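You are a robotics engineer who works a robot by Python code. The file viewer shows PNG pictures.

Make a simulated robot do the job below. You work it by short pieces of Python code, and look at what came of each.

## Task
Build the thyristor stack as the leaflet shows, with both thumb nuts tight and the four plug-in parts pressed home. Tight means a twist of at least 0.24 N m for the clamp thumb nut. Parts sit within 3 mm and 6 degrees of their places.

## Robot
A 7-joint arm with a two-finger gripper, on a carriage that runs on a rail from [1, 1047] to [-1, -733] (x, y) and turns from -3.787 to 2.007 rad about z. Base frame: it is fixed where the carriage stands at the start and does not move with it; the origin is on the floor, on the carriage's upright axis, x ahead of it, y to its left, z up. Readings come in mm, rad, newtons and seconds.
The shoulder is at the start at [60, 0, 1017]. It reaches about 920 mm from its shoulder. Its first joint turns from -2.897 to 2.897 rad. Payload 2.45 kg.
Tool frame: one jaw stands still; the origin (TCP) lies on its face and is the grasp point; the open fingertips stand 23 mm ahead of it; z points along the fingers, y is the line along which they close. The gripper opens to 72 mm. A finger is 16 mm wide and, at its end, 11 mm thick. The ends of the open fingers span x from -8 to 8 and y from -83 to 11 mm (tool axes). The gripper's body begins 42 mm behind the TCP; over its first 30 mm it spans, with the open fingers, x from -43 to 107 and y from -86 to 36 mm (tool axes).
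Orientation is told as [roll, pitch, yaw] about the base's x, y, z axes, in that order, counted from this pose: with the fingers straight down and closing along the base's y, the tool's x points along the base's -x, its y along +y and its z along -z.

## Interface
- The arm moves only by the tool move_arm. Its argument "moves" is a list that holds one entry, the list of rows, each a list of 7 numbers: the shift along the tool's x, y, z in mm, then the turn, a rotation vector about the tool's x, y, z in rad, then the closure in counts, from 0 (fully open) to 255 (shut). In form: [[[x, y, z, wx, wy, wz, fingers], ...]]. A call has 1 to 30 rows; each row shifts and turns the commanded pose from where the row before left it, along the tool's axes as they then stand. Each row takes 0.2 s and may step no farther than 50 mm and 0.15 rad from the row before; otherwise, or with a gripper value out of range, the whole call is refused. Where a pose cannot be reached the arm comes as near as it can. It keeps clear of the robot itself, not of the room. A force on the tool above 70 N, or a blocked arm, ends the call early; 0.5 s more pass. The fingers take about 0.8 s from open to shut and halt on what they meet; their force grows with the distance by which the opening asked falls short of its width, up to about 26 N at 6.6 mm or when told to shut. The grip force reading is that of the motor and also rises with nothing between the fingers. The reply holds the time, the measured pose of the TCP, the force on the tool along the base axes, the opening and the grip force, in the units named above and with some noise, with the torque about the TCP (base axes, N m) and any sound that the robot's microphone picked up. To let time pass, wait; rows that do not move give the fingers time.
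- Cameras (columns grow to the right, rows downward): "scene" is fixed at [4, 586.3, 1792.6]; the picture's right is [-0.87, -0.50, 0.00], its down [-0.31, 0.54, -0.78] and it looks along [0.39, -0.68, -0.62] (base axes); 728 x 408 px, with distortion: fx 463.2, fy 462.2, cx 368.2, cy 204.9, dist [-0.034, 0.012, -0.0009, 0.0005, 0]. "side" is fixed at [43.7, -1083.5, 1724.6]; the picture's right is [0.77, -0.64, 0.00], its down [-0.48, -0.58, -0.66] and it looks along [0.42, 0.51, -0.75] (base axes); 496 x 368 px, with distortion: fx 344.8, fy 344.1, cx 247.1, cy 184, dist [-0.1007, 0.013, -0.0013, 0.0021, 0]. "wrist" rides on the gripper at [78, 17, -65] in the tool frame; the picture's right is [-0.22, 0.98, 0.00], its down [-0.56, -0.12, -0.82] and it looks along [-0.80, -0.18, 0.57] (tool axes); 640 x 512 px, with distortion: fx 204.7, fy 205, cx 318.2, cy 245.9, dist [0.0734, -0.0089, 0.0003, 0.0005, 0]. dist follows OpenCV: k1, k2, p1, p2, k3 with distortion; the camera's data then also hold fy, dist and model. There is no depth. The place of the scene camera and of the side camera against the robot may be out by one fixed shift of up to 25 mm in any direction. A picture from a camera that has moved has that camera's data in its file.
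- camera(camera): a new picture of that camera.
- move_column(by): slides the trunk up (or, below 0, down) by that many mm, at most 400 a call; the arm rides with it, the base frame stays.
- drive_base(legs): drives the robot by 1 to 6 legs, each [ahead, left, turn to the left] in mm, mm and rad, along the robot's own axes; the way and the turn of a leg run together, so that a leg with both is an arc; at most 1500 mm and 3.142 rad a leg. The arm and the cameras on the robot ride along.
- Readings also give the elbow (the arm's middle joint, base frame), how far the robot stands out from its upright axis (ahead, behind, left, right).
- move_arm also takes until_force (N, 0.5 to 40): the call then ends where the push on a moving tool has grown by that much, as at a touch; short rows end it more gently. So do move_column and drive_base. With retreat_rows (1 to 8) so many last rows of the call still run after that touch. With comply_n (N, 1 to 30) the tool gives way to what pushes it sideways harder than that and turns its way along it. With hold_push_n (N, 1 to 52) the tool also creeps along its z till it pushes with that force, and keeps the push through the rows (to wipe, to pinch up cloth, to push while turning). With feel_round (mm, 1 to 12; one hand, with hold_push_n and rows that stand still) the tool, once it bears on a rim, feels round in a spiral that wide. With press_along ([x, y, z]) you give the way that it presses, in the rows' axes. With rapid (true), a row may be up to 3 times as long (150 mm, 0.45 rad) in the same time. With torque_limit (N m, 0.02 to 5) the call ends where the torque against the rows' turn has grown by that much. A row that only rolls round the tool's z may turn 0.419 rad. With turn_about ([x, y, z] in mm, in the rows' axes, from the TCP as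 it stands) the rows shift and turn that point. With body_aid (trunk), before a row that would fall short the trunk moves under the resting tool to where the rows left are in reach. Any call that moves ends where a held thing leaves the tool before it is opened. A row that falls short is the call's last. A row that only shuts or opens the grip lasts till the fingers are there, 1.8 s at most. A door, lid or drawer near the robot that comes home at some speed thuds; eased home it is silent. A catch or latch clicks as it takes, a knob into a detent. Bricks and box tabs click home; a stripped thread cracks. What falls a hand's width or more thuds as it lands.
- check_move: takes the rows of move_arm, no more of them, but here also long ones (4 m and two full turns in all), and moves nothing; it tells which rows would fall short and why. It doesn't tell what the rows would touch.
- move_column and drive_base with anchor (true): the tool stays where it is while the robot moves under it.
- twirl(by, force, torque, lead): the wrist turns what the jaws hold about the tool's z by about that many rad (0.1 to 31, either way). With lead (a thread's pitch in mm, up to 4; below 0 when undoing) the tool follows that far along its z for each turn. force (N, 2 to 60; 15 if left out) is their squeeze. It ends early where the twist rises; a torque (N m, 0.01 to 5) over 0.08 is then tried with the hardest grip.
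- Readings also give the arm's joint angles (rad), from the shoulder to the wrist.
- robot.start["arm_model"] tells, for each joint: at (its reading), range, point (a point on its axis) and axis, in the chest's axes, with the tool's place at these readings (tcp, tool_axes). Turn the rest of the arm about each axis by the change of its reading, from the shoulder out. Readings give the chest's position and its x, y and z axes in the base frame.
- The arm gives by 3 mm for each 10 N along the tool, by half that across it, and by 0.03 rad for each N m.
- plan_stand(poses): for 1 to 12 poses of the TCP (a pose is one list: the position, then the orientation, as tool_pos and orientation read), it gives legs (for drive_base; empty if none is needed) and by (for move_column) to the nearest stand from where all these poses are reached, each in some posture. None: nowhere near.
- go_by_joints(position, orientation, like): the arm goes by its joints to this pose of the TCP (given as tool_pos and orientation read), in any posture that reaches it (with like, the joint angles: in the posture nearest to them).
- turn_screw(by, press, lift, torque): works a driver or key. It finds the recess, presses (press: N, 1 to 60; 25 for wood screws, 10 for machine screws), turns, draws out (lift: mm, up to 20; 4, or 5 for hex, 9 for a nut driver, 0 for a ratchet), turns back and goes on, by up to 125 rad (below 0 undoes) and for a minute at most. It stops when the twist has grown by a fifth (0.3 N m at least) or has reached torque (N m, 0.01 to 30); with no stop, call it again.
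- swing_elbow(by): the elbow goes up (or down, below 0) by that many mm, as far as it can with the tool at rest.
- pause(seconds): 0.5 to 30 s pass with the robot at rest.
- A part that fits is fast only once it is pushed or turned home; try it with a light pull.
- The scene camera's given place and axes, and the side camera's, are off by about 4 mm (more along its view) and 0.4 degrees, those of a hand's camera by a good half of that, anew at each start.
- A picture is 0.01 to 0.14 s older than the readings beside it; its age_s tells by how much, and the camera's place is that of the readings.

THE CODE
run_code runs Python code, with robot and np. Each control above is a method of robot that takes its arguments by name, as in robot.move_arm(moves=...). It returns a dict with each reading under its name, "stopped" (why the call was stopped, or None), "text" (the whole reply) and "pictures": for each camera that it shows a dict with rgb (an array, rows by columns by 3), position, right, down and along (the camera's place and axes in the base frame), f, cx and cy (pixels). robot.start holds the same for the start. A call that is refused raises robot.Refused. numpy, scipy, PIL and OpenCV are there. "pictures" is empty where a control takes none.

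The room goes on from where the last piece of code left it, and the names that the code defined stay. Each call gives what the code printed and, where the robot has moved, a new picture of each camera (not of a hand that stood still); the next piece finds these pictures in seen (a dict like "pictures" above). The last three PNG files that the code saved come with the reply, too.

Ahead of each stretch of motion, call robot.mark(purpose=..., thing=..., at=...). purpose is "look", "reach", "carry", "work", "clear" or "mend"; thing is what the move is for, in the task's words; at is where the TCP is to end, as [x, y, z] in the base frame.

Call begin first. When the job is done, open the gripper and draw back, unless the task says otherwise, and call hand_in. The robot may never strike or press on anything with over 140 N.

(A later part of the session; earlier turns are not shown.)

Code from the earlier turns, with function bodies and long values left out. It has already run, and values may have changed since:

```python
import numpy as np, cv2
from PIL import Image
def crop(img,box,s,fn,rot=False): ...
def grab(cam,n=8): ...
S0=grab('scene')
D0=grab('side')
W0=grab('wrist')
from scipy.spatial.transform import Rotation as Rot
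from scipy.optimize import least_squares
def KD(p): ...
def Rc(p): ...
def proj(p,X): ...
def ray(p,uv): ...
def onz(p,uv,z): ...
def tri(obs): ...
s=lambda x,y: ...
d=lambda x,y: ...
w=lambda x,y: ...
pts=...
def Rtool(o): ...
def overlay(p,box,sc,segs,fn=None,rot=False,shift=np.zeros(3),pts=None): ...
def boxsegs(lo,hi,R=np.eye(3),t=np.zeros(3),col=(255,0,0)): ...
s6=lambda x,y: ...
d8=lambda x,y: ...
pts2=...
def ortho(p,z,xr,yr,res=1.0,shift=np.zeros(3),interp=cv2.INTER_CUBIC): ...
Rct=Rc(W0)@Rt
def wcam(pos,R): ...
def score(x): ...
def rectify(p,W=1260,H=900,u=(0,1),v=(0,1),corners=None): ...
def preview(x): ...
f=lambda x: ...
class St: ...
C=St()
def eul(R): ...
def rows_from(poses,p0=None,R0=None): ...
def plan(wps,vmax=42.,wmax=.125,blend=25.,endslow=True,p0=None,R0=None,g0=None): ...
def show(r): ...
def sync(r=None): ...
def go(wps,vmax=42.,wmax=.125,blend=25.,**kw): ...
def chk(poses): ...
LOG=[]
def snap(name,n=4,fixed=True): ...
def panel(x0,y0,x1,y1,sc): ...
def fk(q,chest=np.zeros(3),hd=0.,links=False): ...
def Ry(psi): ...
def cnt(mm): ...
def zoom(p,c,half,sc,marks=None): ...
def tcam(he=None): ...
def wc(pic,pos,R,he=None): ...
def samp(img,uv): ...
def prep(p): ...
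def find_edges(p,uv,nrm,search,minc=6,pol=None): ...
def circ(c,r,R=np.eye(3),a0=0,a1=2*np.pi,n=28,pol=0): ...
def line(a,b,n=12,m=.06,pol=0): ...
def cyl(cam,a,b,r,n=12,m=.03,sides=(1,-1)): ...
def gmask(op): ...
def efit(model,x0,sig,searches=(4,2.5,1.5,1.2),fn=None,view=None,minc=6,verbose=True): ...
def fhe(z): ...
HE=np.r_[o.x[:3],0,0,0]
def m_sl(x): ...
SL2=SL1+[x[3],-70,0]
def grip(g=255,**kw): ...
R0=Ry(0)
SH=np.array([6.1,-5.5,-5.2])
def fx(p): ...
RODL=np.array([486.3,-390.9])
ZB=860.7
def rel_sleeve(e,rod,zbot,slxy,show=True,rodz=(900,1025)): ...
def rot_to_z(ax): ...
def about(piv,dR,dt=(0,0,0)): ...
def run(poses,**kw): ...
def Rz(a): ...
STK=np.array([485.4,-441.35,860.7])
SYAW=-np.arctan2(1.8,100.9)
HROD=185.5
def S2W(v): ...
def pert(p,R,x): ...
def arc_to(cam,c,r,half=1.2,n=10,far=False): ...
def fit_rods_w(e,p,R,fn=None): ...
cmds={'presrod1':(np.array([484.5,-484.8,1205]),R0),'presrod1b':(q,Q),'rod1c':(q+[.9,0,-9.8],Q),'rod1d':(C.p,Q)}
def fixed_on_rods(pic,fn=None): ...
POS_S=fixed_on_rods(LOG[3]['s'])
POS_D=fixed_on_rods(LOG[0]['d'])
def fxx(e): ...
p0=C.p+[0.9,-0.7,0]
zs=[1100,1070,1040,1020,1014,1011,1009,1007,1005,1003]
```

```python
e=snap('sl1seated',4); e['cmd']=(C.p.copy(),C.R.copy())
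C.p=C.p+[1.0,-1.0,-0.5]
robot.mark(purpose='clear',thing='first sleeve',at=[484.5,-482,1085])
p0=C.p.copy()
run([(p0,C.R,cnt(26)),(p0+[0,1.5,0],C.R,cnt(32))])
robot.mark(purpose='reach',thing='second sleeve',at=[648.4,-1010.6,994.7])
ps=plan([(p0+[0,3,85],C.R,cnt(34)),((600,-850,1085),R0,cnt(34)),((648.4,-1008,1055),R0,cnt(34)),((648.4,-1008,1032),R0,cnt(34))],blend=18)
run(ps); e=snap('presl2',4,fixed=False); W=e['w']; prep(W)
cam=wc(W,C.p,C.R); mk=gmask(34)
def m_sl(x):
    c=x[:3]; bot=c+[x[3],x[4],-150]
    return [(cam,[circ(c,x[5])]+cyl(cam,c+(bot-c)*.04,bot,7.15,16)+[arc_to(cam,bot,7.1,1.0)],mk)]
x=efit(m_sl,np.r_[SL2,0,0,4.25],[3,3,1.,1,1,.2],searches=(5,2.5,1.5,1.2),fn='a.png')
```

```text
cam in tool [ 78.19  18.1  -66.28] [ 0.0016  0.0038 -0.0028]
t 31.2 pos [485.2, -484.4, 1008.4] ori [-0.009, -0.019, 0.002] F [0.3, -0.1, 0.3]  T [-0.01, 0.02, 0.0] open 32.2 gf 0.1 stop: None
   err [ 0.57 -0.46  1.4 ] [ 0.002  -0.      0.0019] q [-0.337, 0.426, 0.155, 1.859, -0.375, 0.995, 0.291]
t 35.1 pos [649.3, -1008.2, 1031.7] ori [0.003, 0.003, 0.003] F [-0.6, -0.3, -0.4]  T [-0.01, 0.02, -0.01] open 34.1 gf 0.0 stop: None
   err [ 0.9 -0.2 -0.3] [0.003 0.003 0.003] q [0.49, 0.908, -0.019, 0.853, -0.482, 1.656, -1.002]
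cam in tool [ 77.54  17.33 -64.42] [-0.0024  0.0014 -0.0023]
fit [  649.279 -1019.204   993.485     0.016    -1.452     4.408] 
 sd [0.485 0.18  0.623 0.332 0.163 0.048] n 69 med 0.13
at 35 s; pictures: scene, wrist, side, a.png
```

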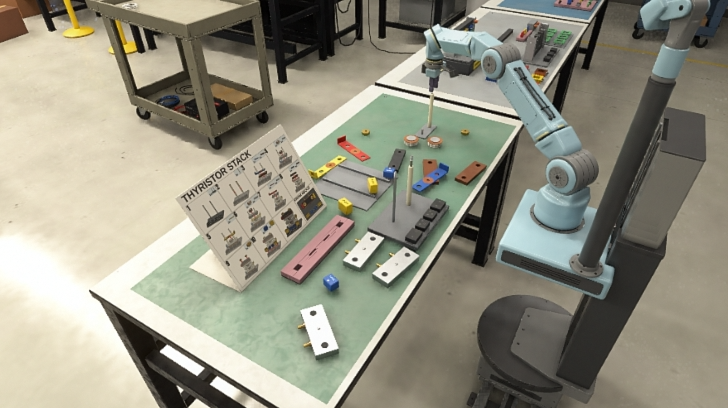

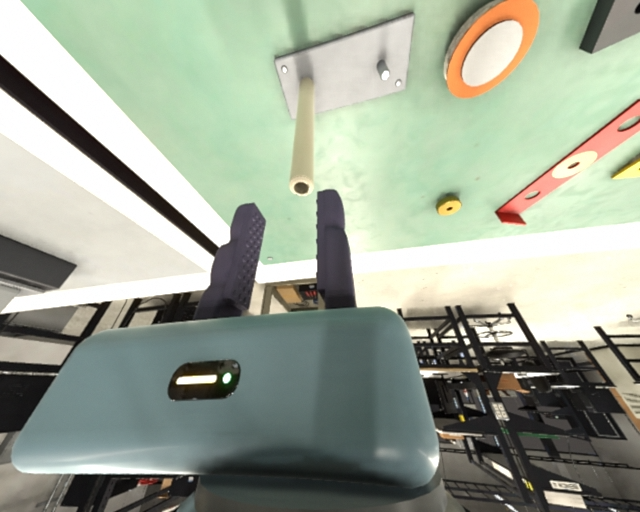

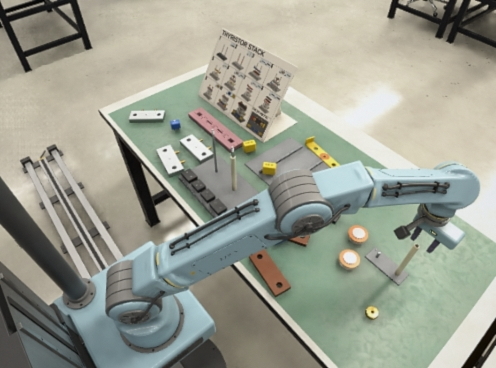

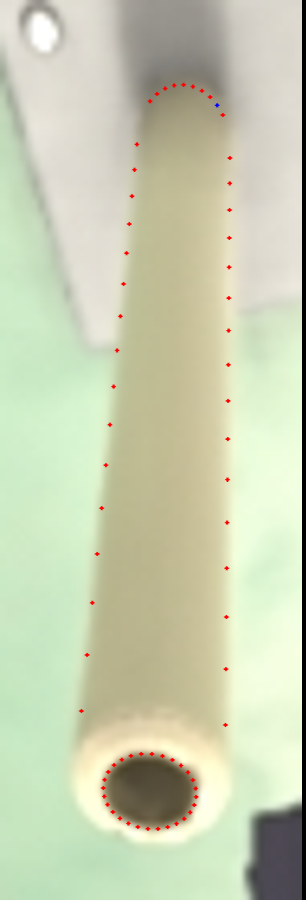

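```python
gx,gy=x[0],x[1]+7.0
run([(np.array([gx,gy+3.5,1024]),R0,cnt(32)),(np.array([gx,gy+3,1008]),R0,cnt(28)),(np.array([gx,gy+2.2,997]),R0,cnt(24)),(np.array([gx,gy+.1,994.5]),R0,cnt(22))])
r=grip(255)
assert 12.5<r['opening']<15
robot.mark(purpose='carry',thing='second sleeve',at=[486.3,-384,1009])
p0=C.p.copy(); Rs=rot_to_z([.008,-.004,1])@R0
ps=plan([(p0+[0,0,60],None),((600,-850,1170),None),((500,-560,1222),Rs),((486.3,-410,1218),Rs),((486.3,-385,1199),Rs)],blend=18); chk(ps)
run(ps); e=snap('presrod2',6)
```

```text
t 36.5 pos [648.0, -1012.4, 994.8] ori [0.004, 0.003, -0.005] F [-0.3, -0.9, -0.1]  T [-0.01, 0.02, 0.0] open 22.2 gf 0.1 stop: None
   err [-1.28 -0.3   0.3 ] [ 0.004  0.003 -0.005] q [0.499, 0.934, -0.012, 0.913, -0.442, 1.546, -0.951]
t 37.1 pos [648.0, -1012.5, 994.8] ori [0.002, 0.003, -0.005] F [0.1, -0.6, -0.5] [-0.08, -0.02, -0.35] T [-0.01, 0.0, 0.0] open 14.1 gf 26.0 stop: None
   err [-1.28 -0.4   0.3 ] [ 0.002  0.003 -0.005] q [0.497, 0.934, -0.012, 0.913, -0.442, 1.546, -0.951]
20 every row is in reach
t 41.6 pos [484.9, -384.1, 1199.8] ori [-0.002, -0.007, 0.0] F [-0.5, 0.2, -0.1]  T [-0.01, 0.01, 0.01] open 14.1 gf 25.9 stop: None
   err [-1.4  0.9  0.8] [ 0.002  0.001 -0.   ] q [-0.494, 0.421, 0.202, 1.248, -0.642, 1.78, 0.141]
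cam in tool [ 78.65  17.47 -64.49] [-0.0003  0.0009 -0.0035]
at 42 s; pictures: scene, wrist, side
```

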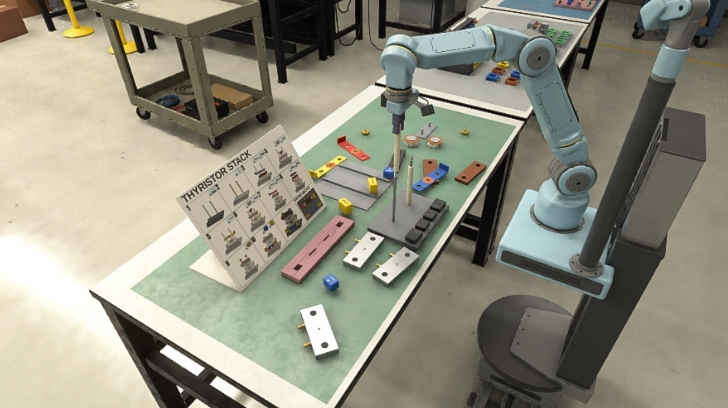

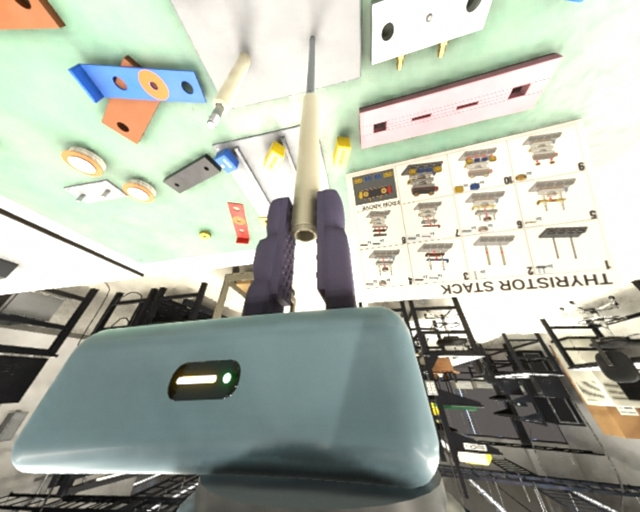

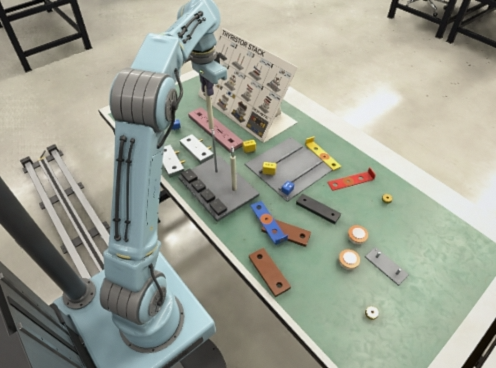

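```python
def fit2(e,p,R):
    prep(e['w']); mk=gmask(14)
    def m(x):
        cam=wc(e['w'],*pert(p,R,x)); cs=[]
        b=S2W((0,50,0)); cs+=cyl(cam,b+[0,0,5],b+[0,0,155],3.8,24)+[arc_to(cam,b,3.8)]
        b=S2W((0,-50,0)); cs+=cyl(cam,b+[0,0,5],b+[0,0,140],x[6],16)+[arc_to(cam,b,x[6])]+[circ(S2W((0,-50,HROD)),x[7],n=20)]
        return [(cam,cs,mk)]
    x=efit(m,[0,0,1.5,.002,-.002,.004,7,3.05],[3,3,3,.003,.003,.005,.3,.3],searches=(3,2,1.2,1.),fn='a.png')
    cw=wc(e['w'],*pert(p,R,x)); e['cam']=cw; print('true tcp',p+x[:3])
    cs_,cd_=fxx(e)
    def m3(z):
        c=S2W((0,50,HROD))+z[:3]; ax=R@np.array([z[3],z[4],-1]); out=[]
        for cam,mk in ((cw,gmask(14)),(cs_,None),(cd_,None)):
            out.append((cam,[arc_to(cam,c,z[5],1.2,14)]+cyl(cam,c+ax*3,c+ax*115,7.05,24),mk))
        return out
    z=efit(m3,[0,0,p[2]+x[2]-1196.6,-.008,-.003,6.95],[3,3,.7,.008,.004,.1],searches=(2,1.5,1),fn='b.png')
    print('axis',np.array2string(R@np.array([z[3],z[4],-1]),precision=4)); return z
z=fit2(e,C.p,C.R)
print(rel_sleeve(e,RODL,C.p[2]-150,C.p[:2]+[0,-7]))
```

```text
fit [-1.716  1.596  7.128  0.005 -0.003 -0.016  7.627  1.09 ] 
 sd [0.42  0.297 0.275 0.001 0.001 0.002 0.055 0.078] n 116 med 0.16
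true tcp [ 484.58 -383.4  1206.13]
fit [-0.187  0.628  7.694  0.018 -0.002  6.858] 
 sd [0.15  0.094 0.319 0.002 0.001 0.091] n 173 med 0.38
axis [-0.0258  0.0018  0.9998]
w n [0.29 0.96] x [-2.42 -0.51 -1.25  0.67  3.54  6.59] sleeve-rod -0.02
s n [0.9  0.44] x [-1.28 -0.43 -2.31 -0.32  4.07  7.79] sleeve-rod -1.56
d n [-0.85  0.53] x [-0.95  0.13  4.18  0.24  3.62  5.43] sleeve-rod 4.55
sleeve minus rod [-3.6   1.18] res [ 0.34 -1.15 -0.87]
[-3.6   1.18]
at 42 s; pictures: b.png, a.png
```

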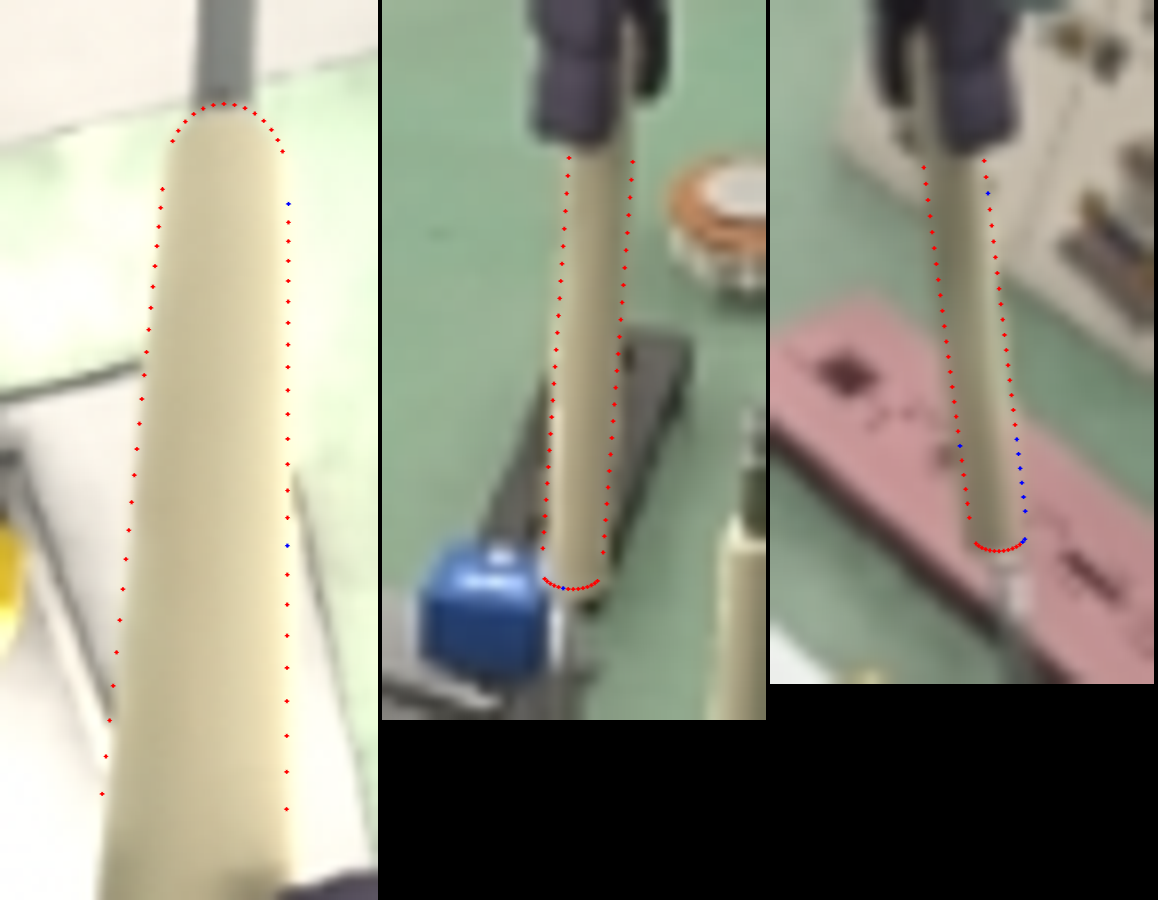

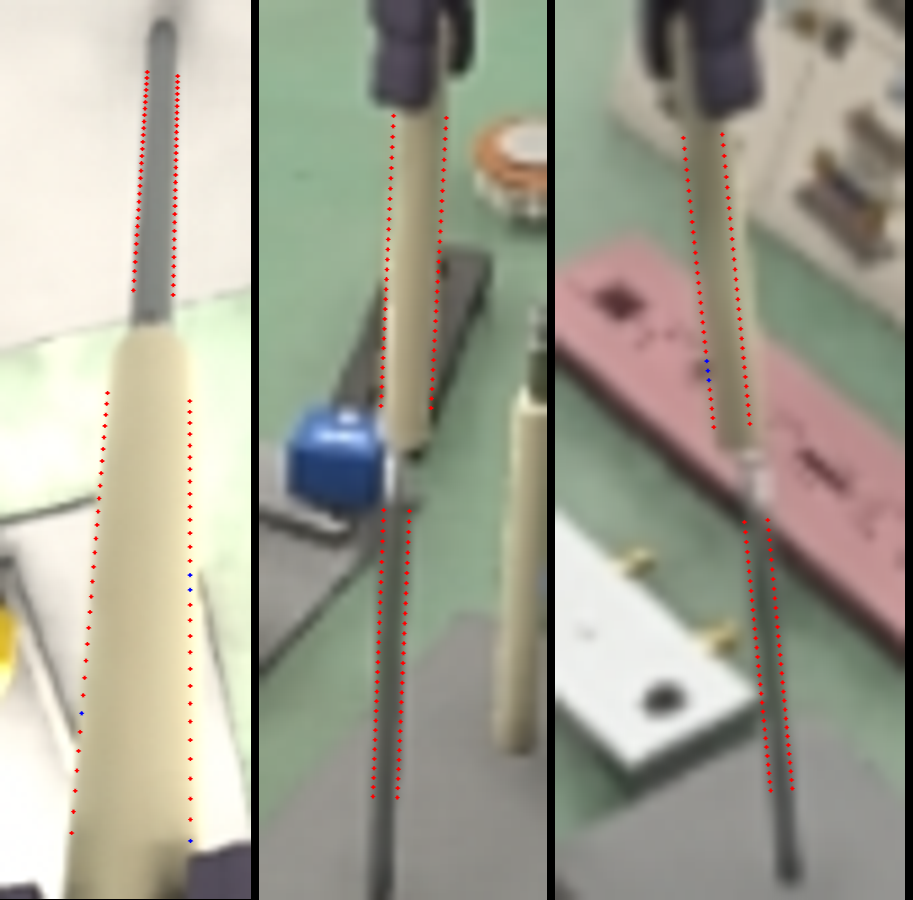

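```python
L1=[L_ for L_ in LOG if 'cam' in L_ and L_['name']!='presrod2']
# start picture too, by the rods and sockets
def plate_curves(g):
    xb,yl,yr,xf=g
    return [line(S2W((xb,yl,0)),S2W((xb,yr,0)),24),line(S2W((xb,yl,0)),S2W((xb-90,yl,0)),10),line(S2W((xb,yr,0)),S2W((xb-90,yr,0)),10)]
print([Rz(SYAW).T@(onz(L1[0]['cam'],uv,ZB)-STK) for uv in ((283,92.5),(258,0),(437,50))])
cam=wc(e['w'],C.p+[-1,1.5,2],C.R)
overlay(cam,(150,0,480,160),5,[(S2W((50,115,0)),S2W((50,-115,0))),(S2W((50,115,0)),S2W((-50,115,0))),(S2W((50,-115,0)),S2W((-50,-115,0)))],'a.png',pts=[S2W((0,-50,HROD)),S2W((0,-50,150)),S2W((0,-50,0)),S2W((0,50,0))])
Image.fromarray(np.hstack([zoom(e['w'],(214,117),22,16),zoom(e['w'],(245,58),22,16)])).save('b.png')
```

```text
[array([  52.47, -111.91,    0.  ]), array([ -41.75, -110.15,    0.  ]), array([ 52.19, 122.09,   0.  ])]
at 42 s; pictures: a.png, b.png
```

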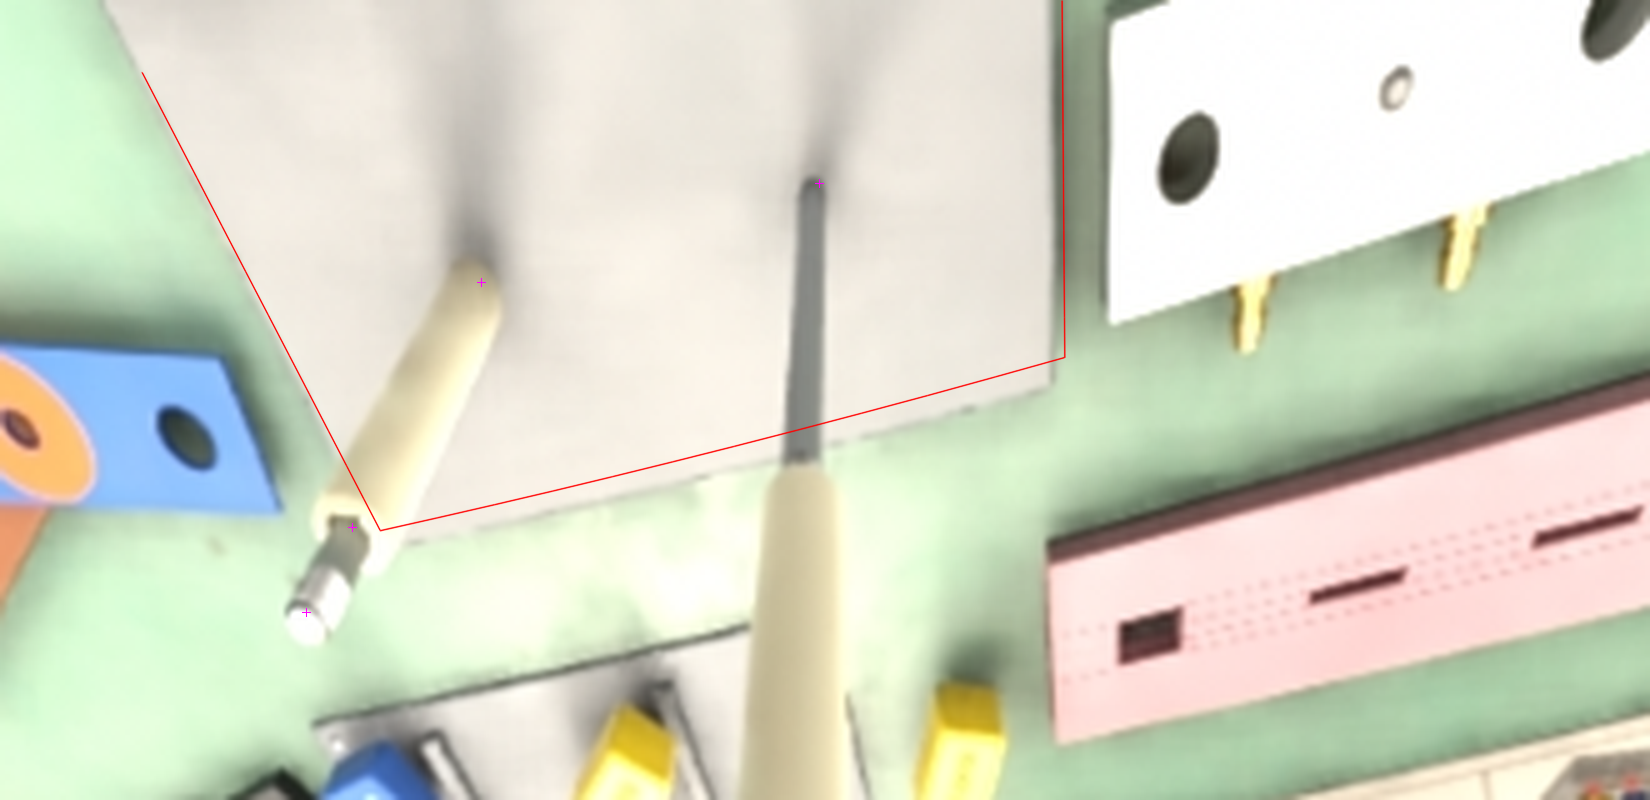

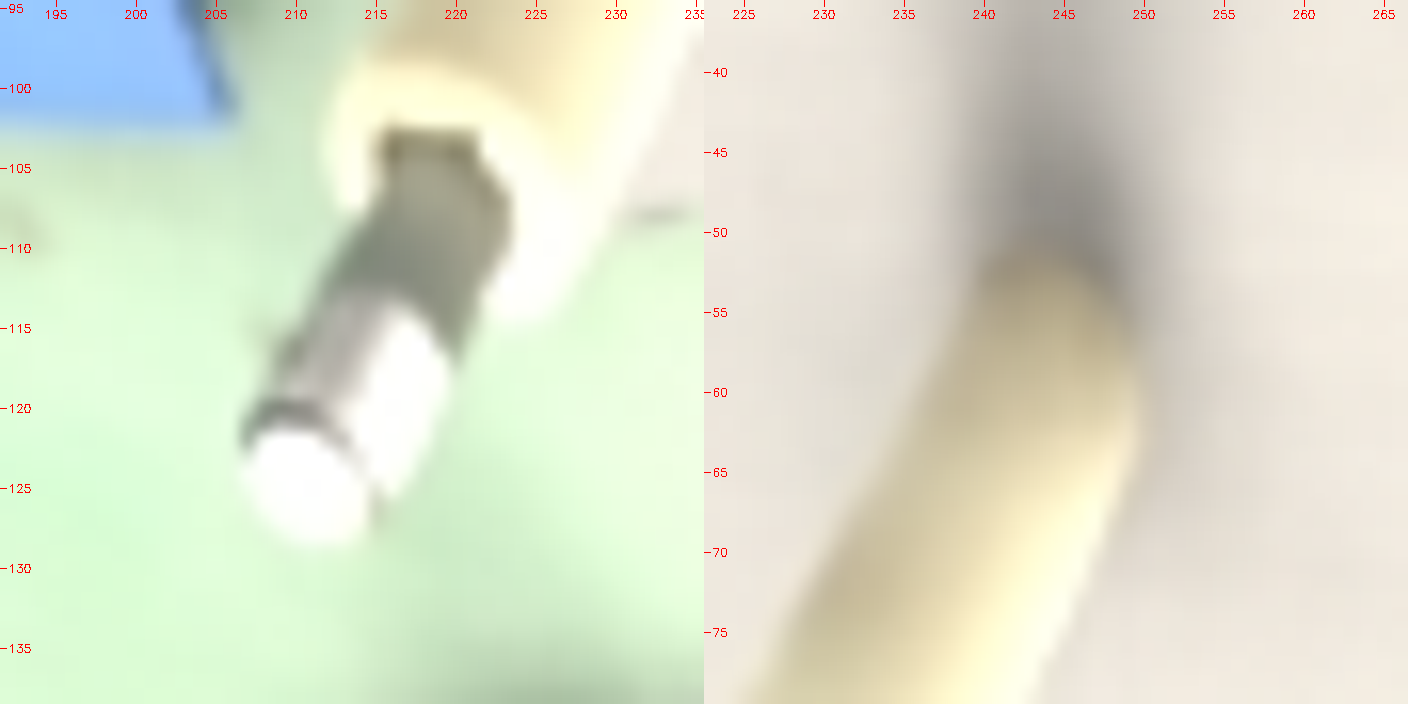

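```python
def meanpose(L_):
    r=L_['r']; W=L_['w']; Rw=Rc(W).T@Rct
    P1,R1=np.array(r['tool_pos']),Rtool(r['orientation']); P2=W['position']-Rw@[78,17,-65]
    return (P1+P2)/2, Rot.from_matrix([R1,Rw]).mean().as_matrix()
def cfit(cam,c,r,R=np.eye(3),se=(4,2,1.2),mk=None):
    """image position of a circle's centre"""
    prep(cam); M=Rc(cam); c=np.array(c,float); dist=np.linalg.norm(c-cam['position'])
    v=(c-cam['position'])/dist; u1=np.cross(v,[0,0,1.]); u1/=np.linalg.norm(u1); u2=np.cross(v,u1)
    x=efit(lambda x:[(cam,[circ(c+x[0]*u1+x[1]*u2,x[2],R,n=24)],mk)],[0,0,r],[5,5,.08*r+.1],searches=se,verbose=False)
    return proj(cam,c+x[0]*u1+x[1]*u2)[0],x[2]
FE={ # name: (approx centre, radius)
'c2L':(np.array([495.5,-185.8,868.6])+SH,8),'c2R':(np.array([496,-285.7,867.5])+SH,8),
'c1L':(np.array([397,-178.4,868])+SH,8),'c1R':(np.array([376.4,-275,868])+SH,8),
'b1':(np.array([492.7,-593.5,864.2])+SH,8),'b2':(np.array([469.2,-692.4,863.6])+SH,8),'bc':(np.array([480.5,-643.2,864.3])+SH,18),
'n1':(np.array([381.4,-726.4,858.8])+SH,8),'n2':(np.array([365.2,-826,858.2])+SH,8),'m2':(np.array([523.7,-755.3,859.1])+SH,8),
'k1':(np.array([625.2,-664.3,861.9])+SH,4.5),'k2':(np.array([651.9,-761,861.3])+SH,4.5),
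'r1':(np.array([762.3,-678,849.7])+SH,8),'r2':(np.array([854.2,-715.2,849.9])+SH,8),
'y1':(np.array([839.3,-515.2,854.1])+SH,8),'y2':(np.array([826.7,-613.4,854.5])+SH,8),
't1':(np.array([651.1,-861,870.8])+SH,17),'t2':(np.array([566.4,-898.8,870.8])+SH,17),
}
views=[L_ for L_ in LOG if L_['name'] in('start','leaf','drv','presl1','gripsl1','presrod1','rod1d','sl1seated','presl2','presrod2')]
OBS={}; tiles=[]
for L_ in views:
    L_['p'],L_['R']=meanpose(L_); cam=wc(L_['w'],L_['p'],L_['R']); prep(L_['w']); cam['sp']=L_['w']['sp']; mk=gmask(L_['r']['opening'])
    for k,(c,rad) in FE.items():
        cc=(c-cam['position'])@Rc(cam).T
        if cc[2]<=0 or np.hypot(cc[0],cc[1])>2*cc[2]: continue
        uv=proj(cam,circ(c,rad*1.2)[0])
        if uv.min()<2 or uv[:,0].max()>637 or uv[:,1].max()>509: continue
        if (mk[uv[:,1].astype(int),uv[:,0].astype(int)]==0).any(): continue
        if np.linalg.norm(cc)>520 or abs(cam['position'][2]-c[2])/np.linalg.norm(cc)<.4: continue
        u,rr=cfit(cam,c,rad); OBS[(L_['name'],k)]=u
        z_=zoom(cam,u,14,5,u); cv2.putText(z_,L_['name'][-5:]+' '+k,(2,134),0,.45,(255,0,255),1); tiles.append(z_)
while len(tiles)%12: tiles.append(tiles[0]*0)
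Image.fromarray(np.vstack([np.hstack(tiles[i:i+12]) for i in range(0,len(tiles),12)])).save('a.png'); print(len(OBS))
```

```text
44
at 42 s; pictures: a.png
```

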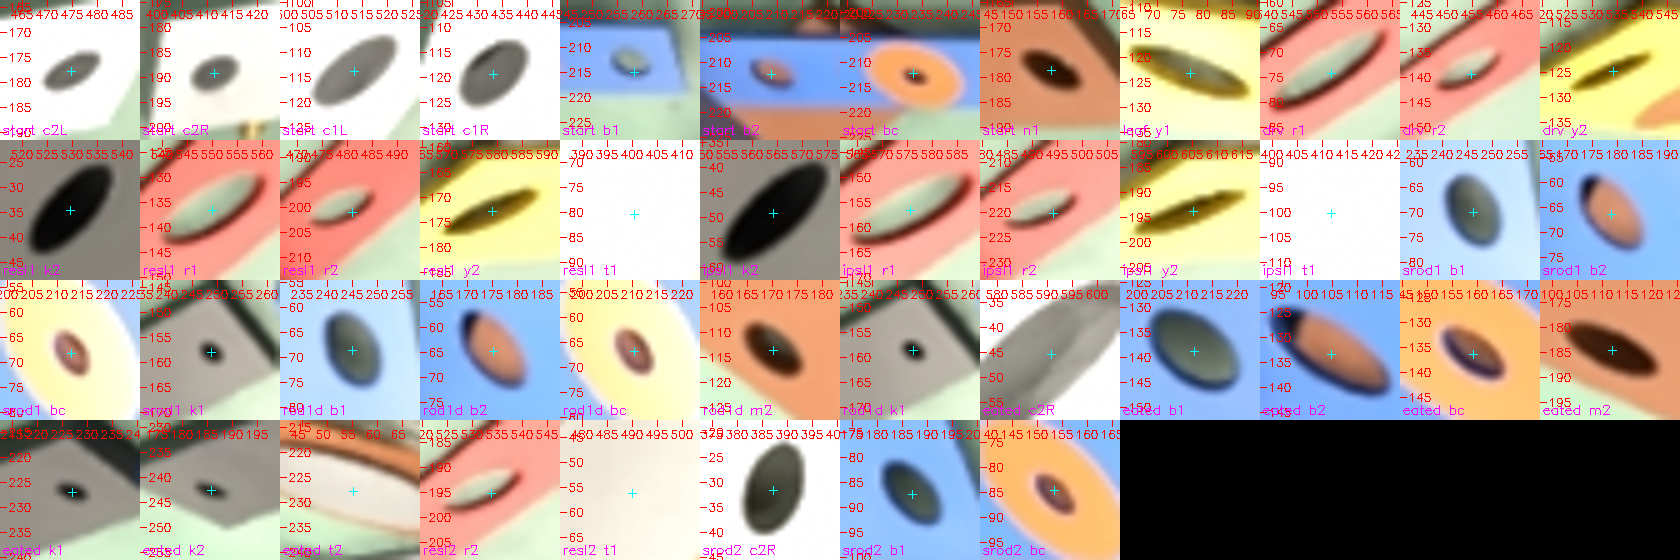

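```python
for k in [('start','b1'),('drv','r2'),('presl1','r2'),('gripsl1','r2'),('presl2','r2')]: OBS.pop(k,None)
VW={L_['name']:L_ for L_ in views}
def rodobs(L_,sy,z0,z1,rad,base=True,top=False,topuv=None):
    """independent image measurements of one rod"""
    cam=wc(L_['w'],L_['p']+[0,0,1],L_['R']); cam['sp']=prep(L_['w']); mk=gmask(L_['r']['opening']); b=S2W((0,sy,0)); out=[]
    v=b-cam['position']; v[2]=0; v/=np.linalg.norm(v); n=np.array([-v[1],v[0],0])
    def m(x):
        a=b+n*x[0]+v*x[2]; c=b+n*x[1]+v*x[2]+[0,0,180]
        return [(cam,cyl(cam,a+(c-a)*z0/180,a+(c-a)*z1/180,x[3],24)+([arc_to(cam,a,x[3])] if base else []),mk)]
    x=efit(m,[0,0,0,rad],[4,4,4 if base else .01,.3],searches=(4,2.5,1.5,1),verbose=False)
    a=b+n*x[0]+v*x[2]; c=b+n*x[1]+v*x[2]+[0,0,180]
    if base: out.append(('P',sy,0,proj(cam,a)[0]))
    else: out.append(('L',sy,z0,proj(cam,a+(c-a)*z0/180)[0]))
    out.append(('L',sy,z1,proj(cam,a+(c-a)*z1/180)[0]))
    if top: out.append(('T',sy,0,np.array(topuv) if topuv else cfit(cam,b+[0,0,HROD],3.05,se=(3,1.5,1))[0]))
    return out
RO={'start':rodobs(VW['start'],50,10,160,3.8)+rodobs(VW['start'],-50,10,160,3.8),
 'presrod1':rodobs(VW['presrod1'],50,5,160,3.8)+rodobs(VW['presrod1'],-50,5,160,3.8)+[('T',50,0,proj(VW['presrod1']['cam'],S2W((0,50,HROD)))[0])],
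 'rod1d':rodobs(VW['rod1d'],50,5,160,3.8)+rodobs(VW['rod1d'],-50,5,160,3.8)+[('T',50,0,proj(VW['rod1d']['cam'],S2W((0,50,HROD)))[0])],
 'sl1seated':rodobs(VW['sl1seated'],50,5,160,3.8),
 'presrod2':rodobs(VW['presrod2'],50,5,150,3.8)+[('T',-50,0,np.array([210.6,124.8]))]}
FO={k:(pts.get(a) or pts2.get(a))[:2] for k,a in dict(c2L='cool2_hL',c2R='cool2_hR',b1='blue_h1',b2='blue_h2',bc='blue_c',n1='brown1_h1',n2='brown1_h2',m2='brown2_h2',k1='black_h1',k2='black_h2',r1='red_h1',r2='red_h2',y1='yel_h1',y2='yel_h2',t1='thy1',t2='thy2').items()}
fk_=list(FE); vn=list(VW)
def campert(p,x):
    M=Rc(p)@Rot.from_rotvec(x[3:6]).as_matrix().T
    return dict(p,position=p['position']+x[:3],right=M[0],down=M[1],along=M[2])
def unpack(z):
    he=z[:6]; stk=z[6:11]; fc=z[11:26]; P_=z[26:26+6*len(vn)].reshape(-1,6); F=z[26+6*len(vn):].reshape(-1,3); return he,stk,fc,P_,F
def ba(z):
    he,stk,fc,P_,F=unpack(z); out=[he[:3]/2.2,he[3:]/.005,(P_[:,:3]/.8).ravel(),(P_[:,3:]/.002).ravel(),(F/15).ravel(),stk/[9,9,9,.1,5]]
    out+=[fc[:3]/15,fc[3:6]/4,fc[6:9]/.007,fc[9:12]/4,fc[12:15]/.007]
    t=tcam(he); rc,hw=.97,7.8
    out.append(((proj(t,[(hw,-71.9-rc,22.5),(-hw,-71.9-rc,22.5),(hw,-36.2-rc,22.5),(-hw,-36.2-rc,22.5),(hw,rc,22.5)])-[(192.5,212.3),(209.8,229.5),(250,202.3),(262.3,221),(316.9,190.8)])/1.2).ravel())
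    X={k:FE[k][0]+F[i] for i,k in enumerate(fk_)}
    sw=lambda v:STK+stk[:3]+Rz(SYAW+stk[3])@np.array(v,float)
    cs=campert(S0,np.r_[SH+fc[:3]+fc[3:6],fc[6:9]]); cd=campert(D0,np.r_[SH+fc[:3]+fc[9:12],fc[12:15]])
    ks=list(FO); XX=[X[k] for k in ks]+[sw((0,50,0)),sw((0,-50,0))]
    out.append(((proj(cs,XX)-([FO[k][0] for k in ks]+[pts['rodL_base'][0],pts['rodR_base'][0]]))/.35).ravel())
    out.append(((proj(cd,XX)-([FO[k][1] for k in ks]+[pts['rodL_base'][1],pts['rodR_base'][1]]))/.35).ravel())
    for a,b in (('c2L','c2R'),('c1L','c1R'),('b1','b2'),('n1','n2'),('k1','k2'),('r1','r2'),('y1','y2')): out.append([(np.linalg.norm(X[a]-X[b])-100)/.1])
    for a,b in (('c2L','c2R'),('c1L','c1R'),('c1L','c2R'),('n1','n2'),('n1','m2'),('k1','k2'),('r1','r2'),('t1','t2')): out.append([(X[a][2]-X[b][2])/.15])
    for i,nm in enumerate(vn):
        cam=wc(W0,*pert(VW[nm]['p'],VW[nm]['R'],P_[i]),he); ks=[k for k in fk_ if (nm,k) in OBS]
        if ks: out.append(((proj(cam,[X[k] for k in ks])-[OBS[(nm,k)] for k in ks])/.3).ravel())
        for ty,sy,zz,uv in RO.get(nm,[]):
            if ty=='L':
                a=proj(cam,[sw((0,sy,zz)),sw((0,sy,zz+1))]); tn=a[1]-a[0]; tn/=np.linalg.norm(tn); out.append([np.cross(np.r_[tn,0],np.r_[a[0]-uv,0])[2]/.15])
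            else: out.append((proj(cam,sw((0,sy,0 if ty=='P' else HROD+stk[4])))[0]-uv)/.25)
    return np.concatenate(out)
z0=np.zeros(26+6*len(vn)+3*len(fk_)); z0[:6]=HE
xs=np.ones_like(z0); xs[3:6]=.003; xs[9]=.003; xs[17:20]=.003; xs[23:26]=.003
for i in range(len(vn)): xs[26+6*i+3:26+6*i+6]=.003
o=least_squares(ba,z0,x_scale=xs,loss='soft_l1',f_scale=2); he,stk,fc,P_,F=unpack(o.x)
sd=np.sqrt(np.diag(np.linalg.inv(o.jac.T@o.jac)))
np.set_printoptions(precision=3)
print('rms',np.sqrt((o.fun**2).mean()),np.sort(np.abs(o.fun))[-8:]);print('he',he,sd[:6]);print('stk',stk,sd[6:11]);print('fc',fc)
for i,nm in enumerate(vn): print(nm,P_[i])
for i,k in enumerate(fk_): print(k,FE[k][0]+F[i])
```

```text
rms 0.411482451553827 [1.1   1.127 1.223 1.266 1.268 1.498 1.704 2.125]
he [ 0.665  0.252  1.992 -0.002 -0.003 -0.002] [0.656 0.564 0.74  0.001 0.001 0.001]
stk [ 0.843 -1.09  -0.543  0.001  0.045] [0.788 0.652 1.002 0.002 0.771]
fc [ 1.639  0.607 -3.051 -1.604 -0.927  0.564 -0.002 -0.001  0.001  1.728  0.972 -0.783 -0.     0.002 -0.   ]
start [ 0.583  0.833  0.288 -0.001 -0.001  0.001]
leaf [ 0.019  0.407 -0.371  0.001  0.     0.   ]
drv [ 0.468 -0.322 -0.038  0.    -0.001 -0.   ]
presl1 [ 0.276  0.046  0.07   0.    -0.    -0.001]
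gripsl1 [-0.862  0.077 -0.287 -0.     0.001  0.   ]
presrod1 [-0.131  0.698 -0.146  0.    -0.001  0.   ]
rod1d [-0.443 -0.357  0.751 -0.001 -0.001  0.001]
sl1seated [ 0.778 -0.88  -0.257  0.002  0.004 -0.002]
presl2 [-0.195 -0.255 -0.214 -0.     0.     0.   ]
presrod2 [-0.58  -0.161  0.305 -0.001 -0.    -0.   ]
c2L [ 502.949 -192.804  861.042]
c2R [ 503.499 -292.8    861.032]
c1L [ 404.298 -185.623  861.032]
c1R [ 384.782 -283.699  861.033]
b1 [ 499.206 -600.643  859.386]
b2 [ 476.74  -698.099  858.674]
bc [ 487.626 -649.381  859.105]
n1 [ 388.798 -732.896  854.048]
n2 [ 372.572 -831.572  854.044]
m2 [ 530.782 -761.295  854.045]
k1 [ 632.507 -670.647  855.993]
k2 [ 658.105 -767.304  855.968]
r1 [ 768.475 -684.62   844.172]
r2 [ 861.556 -721.155  844.165]
y1 [ 845.758 -520.658  848.789]
y2 [ 833.065 -619.836  848.38 ]
t1 [ 659.176 -865.914  864.858]
t2 [ 574.329 -903.467  864.84 ]
at 42 s; pictures: none, as the robot has not moved
```

```python
HE=he.copy(); STK=STK+stk[:3]; SYAW+=stk[3]; HROD+=stk[4]; MAP={k:FE[k][0]+F[i] for i,k in enumerate(fk_)}
CS=campert(S0,np.r_[SH+fc[:3]+fc[3:6],fc[6:9]]); CD=campert(D0,np.r_[SH+fc[:3]+fc[9:12],fc[12:15]])
def fxx(e):
    a=dict(CS,rgb=e['s']['rgb']); b=dict(CD,rgb=e['d']['rgb']); a.pop('sp',None); b.pop('sp',None); prep(a); prep(b); return a,b
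for i,nm in enumerate(vn):
    L_=VW[nm]; L_['P'],L_['Q']=pert(L_['p'],L_['R'],P_[i]); L_['cam']=wc(L_['w'],L_['P'],L_['Q'])
print(STK,SYAW,HROD)
for nm,sy in (('presrod1',-50),('rod1d',-50),('presrod2',50)):
    L_=VW[nm]; cw=L_['cam']; R=L_['Q']; prep(cw)
    # sleeve in the tool frame: axis in the plane y=-7, top 1 mm ahead of the TCP
    def m3(z):
        top=L_['P']+R@np.array([z[0],z[1],z[2]]); ax=R@np.array([z[3],z[4],1]); c=top+ax*z[5]
        return [(cw,[arc_to(cw,c,6.95,1.2,14),circ(top,4.45,R)]+cyl(cw,c-ax*3,c-ax*115,7.05,24),gmask(14))]
    z=efit(m3,[0,-7,1,0,0,150],[2,.15,2,.02,.004,.3],searches=(3,1.5,1),fn='b.png')
    c=L_['P']+R@(np.array(z[:3])+np.array([z[3],z[4],1])*z[5]); print(nm,L_['P'],'tip-rodtop',c-S2W((0,sy,HROD)),'axis',-R@np.array([z[3],z[4],1]))
print(C.p, VW['sl1seated']['P'], S2W((0,-50,0)))
```

```text
[ 486.243 -442.44   860.157] -0.0173258839172464 185.5450640026467
fit [  0.696  -6.89   -0.11    0.001  -0.001 149.924] 
 sd [0.414 0.108 0.328 0.002 0.001 0.297] n 82 med 0.16
presrod1 [ 485.221 -484.743 1207.537] tip-rodtop [-0.641  0.466 12.028] axis [-0.001  0.002  1.   ]
fit [  0.747  -6.948  -0.123  -0.      0.002 149.977] 
 sd [0.416 0.11  0.329 0.002 0.001 0.298] n 77 med 0.2
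rod1d [ 484.521 -484.675 1192.787] tip-rodtop [ 1.06  -0.642 -2.674] axis [-0.018  0.01   1.   ]
fit [ -0.613  -7.196   0.571   0.004  -0.003 150.134] 
 sd [0.413 0.113 0.327 0.002 0.001 0.298] n 79 med 0.28
presrod2 [ 483.998 -383.88  1199.809] tip-rodtop [-1.98   0.617  3.424] axis [-0.003  0.005  1.   ]
[ 486.3 -385.  1199. ] [ 486.871 -487.171 1007.742] [ 485.377 -492.433  860.157]
at 42 s; pictures: b.png
```

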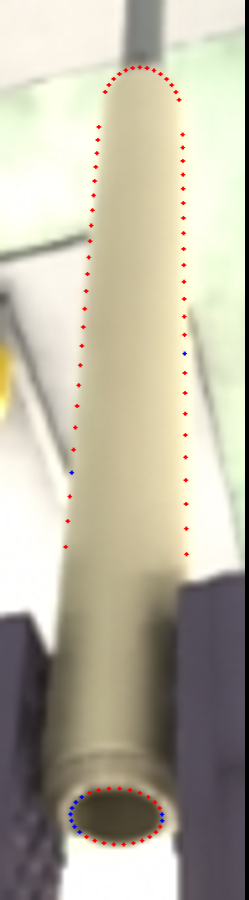

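```python
def locate(e,ks,rods=(),sig=(1.5,.003),mk=None,verbose=True,hyp=None):
    """pose of the hand from mapped holes and rods; rods: (sy,z0,z1,radius,base)"""
    p,R=meanpose(e); prep(e['w']); mk=gmask(e['r']['opening']) if mk is None else mk
    def m(x):
        cam=wc(e['w'],*pert(p,R,x)); cs=[circ(MAP[k],RAD.get(k,8),n=16) for k in ks]
        for sy,z0,z1,rad,base in rods:
            b=S2W((0,sy,0)); cs+=cyl(cam,b+[0,0,z0],b+[0,0,z1],rad,16)
            if base is not None: cs.append(arc_to(cam,b+[0,0,base],rad))
        if hyp: cs+=hyp(cam)
        return [(cam,cs,mk)]
    x=efit(m,np.zeros(6),[sig[0]]*3+[sig[1]]*3,searches=(3,2,1.2,1.),fn='a.png',verbose=verbose)
    e['P'],e['Q']=pert(p,R,x); e['cam']=wc(e['w'],e['P'],e['Q'])
    print('located',e['P'],'minus cmd',e['P']-C.p,Rot.from_matrix(e['Q']@C.R.T).as_rotvec()); return e['P'],e['Q']
RAD={'bc':18,'k1':4.7,'k2':4.7,'t1':17,'t2':17}
for k,nm in (('c2R','presrod2'),('b1','presrod2'),('bc','presrod2'),('b2','rod1d'),('m2','rod1d'),('k1','rod1d'),('k2','presl1'),('n1','start'),('c1L','start'),('t1','presl2'),('r1','presl1')):
    u,rr=cfit(VW[nm]['cam'],MAP[k],RAD.get(k,8),se=(2,1.5,1)); print(k,round(rr,2),end='; '); RAD[k]=rr
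tipT=np.array(z[:3])+np.array([z[3],z[4],1])*z[5]
q,Q=about(C.p+C.R@tipT,rot_to_z([-.003,.005,1]),[2.0,-0.6,-2.2])
run([(q,Q,255),(q,Q,255)]); e=snap('presrod2b',6)
P,Qq=locate(e,['c2R','b1','bc'],[(50,5,150,3.8,0)])
print('tip-rodtop',P+Qq@tipT-S2W((0,50,HROD)))
```

```text
c2R 7.9; b1 8.02; bc 18.37; b2 8.1; m2 7.99; k1 3.95; k2 4.74; n1 7.87; c1L 7.91; t1 18.24; r1 8.27; t 42.1 pos [487.5, -386.3, 1198.2] ori [-0.002, -0.007, 0.0] F [-0.8, 1.2, -0.3]  T [-0.01, 0.06, -0.02] open 14.1 gf 25.8 stop: None
   err [-1.252  0.053  1.358] [-0.003 -0.002 -0.   ] q [-0.49, 0.424, 0.201, 1.248, -0.641, 1.777, 0.138]
cam in tool [ 78.547  17.87  -64.987] [ 0.0007  0.0029 -0.002 ]
fit [-0.473  0.351  0.807  0.001  0.    -0.   ] 
 sd [0.778 0.275 0.286 0.001 0.002 0.   ] n 90 med 0.07
located [ 486.678 -385.461 1198.892] minus cmd [-2.074  0.893  2.05 ] [-0.003 -0.     0.001]
tip-rodtop [ 0.442 -0.875  2.501]
at 42 s; pictures: scene, wrist, side, a.png
```

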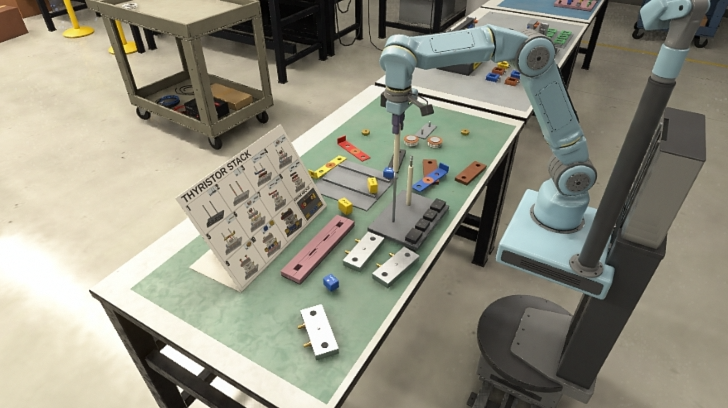

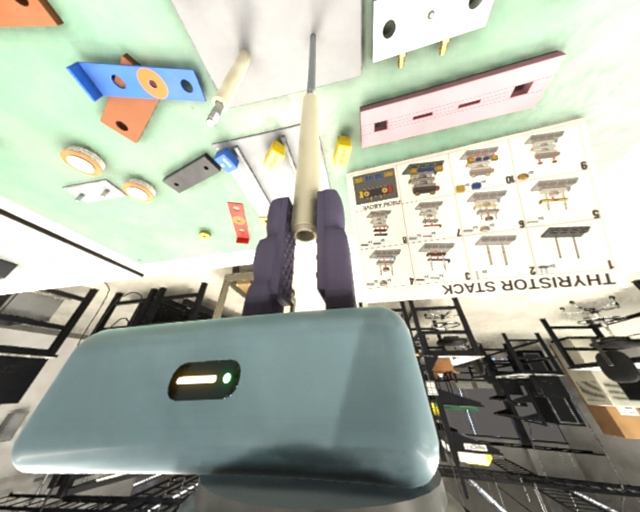

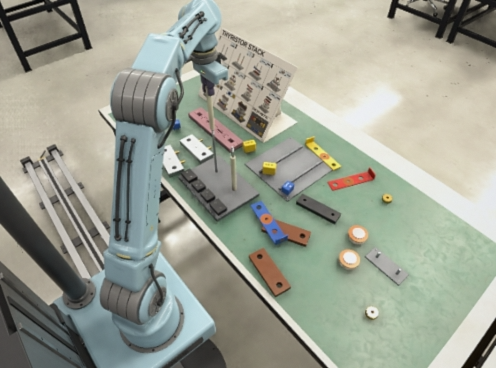

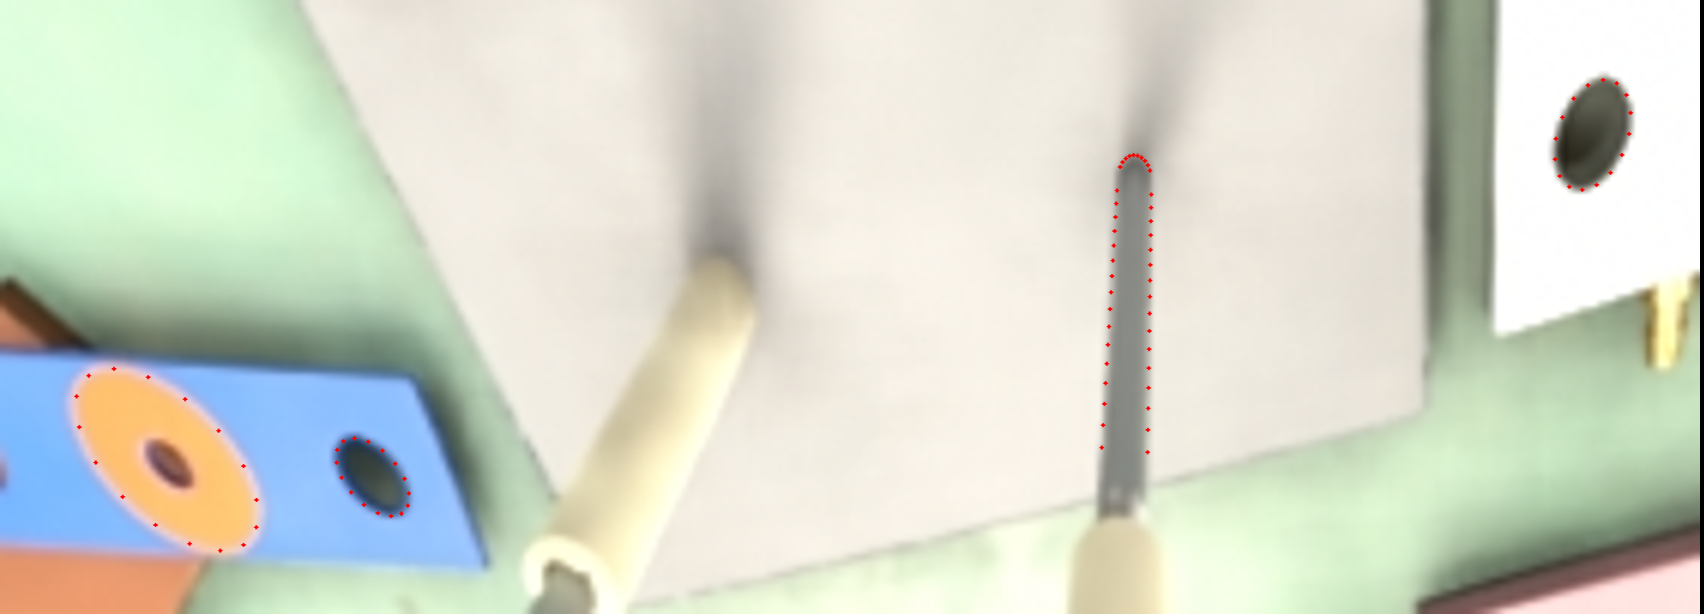

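```python
p0=C.p+[-0.4,0.5,0]; z0_=C.p[2]
zs=[z0_-v for v in (1,3,5,8,12,18,30,55,85,115,145,170,180,185,188,190,192,194)]
r=run([(np.array([p0[0],p0[1],z]),C.R,255) for z in zs],until_force=7)
```

```text
t 51.6 pos [488.5, -385.9, 1007.3] ori [0.006, -0.005, 0.002] F [-0.4, 0.6, 0.4]  T [-0.06, -0.01, 0.01] open 14.1 gf 26.3 stop: stopped in row 18: the force on the tool changed by as much as was asked; the commanded pose now lies on the row's line, as far along as the tool got
   >> ['']
   cmd now [ 488.352 -385.853 1007.3  ]
at 52 s; pictures: scene, wrist, side
```

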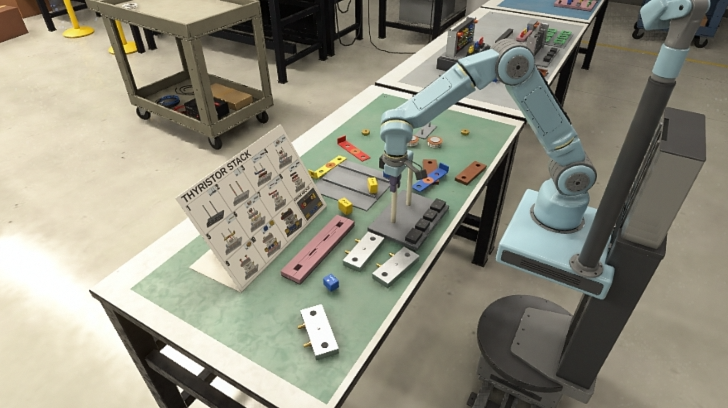

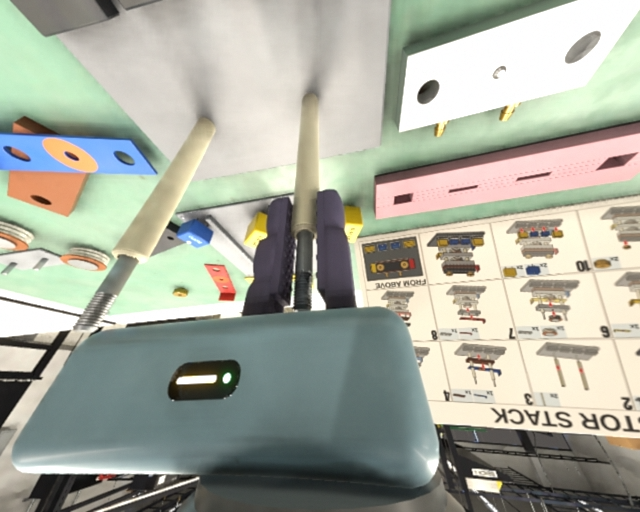

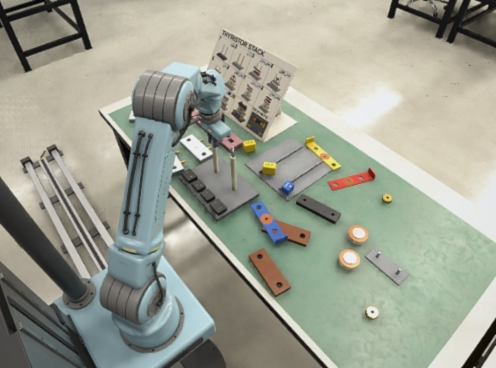

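```python
e=snap('sl2seated',4); locate(e,['c2R','c2L','b1','bc'],[(-50,5,140,7,0)])
def ring(P,R,z,r,col=(255,0,0),c=(0,0)):
    a=np.linspace(0,2*np.pi,25); X=np.stack([c[0]+r*np.cos(a),c[1]+r*np.sin(a),0*a+z],1)@R.T+P
    return [(X[i],X[i+1],col) for i in range(24)]
def handsegs(P,R):
    return ring(P,R,-78,38)+ring(P,R,-100,38)+boxsegs((-23,-86,-76),(23,26,-42),R,P,(0,255,0))+boxsegs((-50,-22,-92),(-36,4,-58),R,P,(255,255,0))
tl=[]
for L_,which in ((VW['start'],0),(VW['start'],1),(VW['leaf'],0),(VW['presrod1'],0),(VW['presrod1'],1),(VW['presl2'],1),(VW['presrod2'],1),(VW['sl1seated'],1)):
    cam=fxx(L_)[which]; u=proj(cam,L_['P']+L_['Q']@[0,-10,-80])[0]; b=(int(u[0])-28,int(u[1])-28,int(u[0])+28,int(u[1])+28)
    tl.append((overlay(cam,b,8,handsegs(L_['P'],L_['Q'])),overlay(cam,b,8,[])))
Image.fromarray(np.vstack([np.hstack([t_[k] for t_ in tl[:4]]) for k in (0,1)])).save('b.png')
Image.fromarray(np.vstack([np.hstack([t_[k] for t_ in tl[4:]]) for k in (0,1)])).save('c.png')
```

```text
cam in tool [ 78.133  18.356 -66.383] [ 0.0023  0.0026 -0.0008]
fit [-0.241 -0.414  0.504 -0.     0.004  0.   ] 
 sd [0.129 0.188 0.081 0.001 0.001 0.   ] n 97 med 0.28
located [ 488.11  -385.683 1008.417] minus cmd [-0.242  0.17   1.117] [0.004 0.005 0.003]
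Traceback (most recent call last):
  File "code39", line 10, in <module>
    cam=fxx(L_)[which]; u=proj(cam,L_['P']+L_['Q']@[0,-10,-80])[0]; b=(int(u[0])-28,int(u[1])-28,int(u[0])+28,int(u[1])+28)
        ~~~^^^^
  File "code36", line 5, in fxx
    a=dict(CS,rgb=e['s']['rgb']); b=dict(CD,rgb=e['d']['rgb']); a.pop('sp',None); b.pop('sp',None); prep(a); prep(b); return a,b
                  ~^^^^^
KeyError: 's'
at 52 s; pictures: a.png
```

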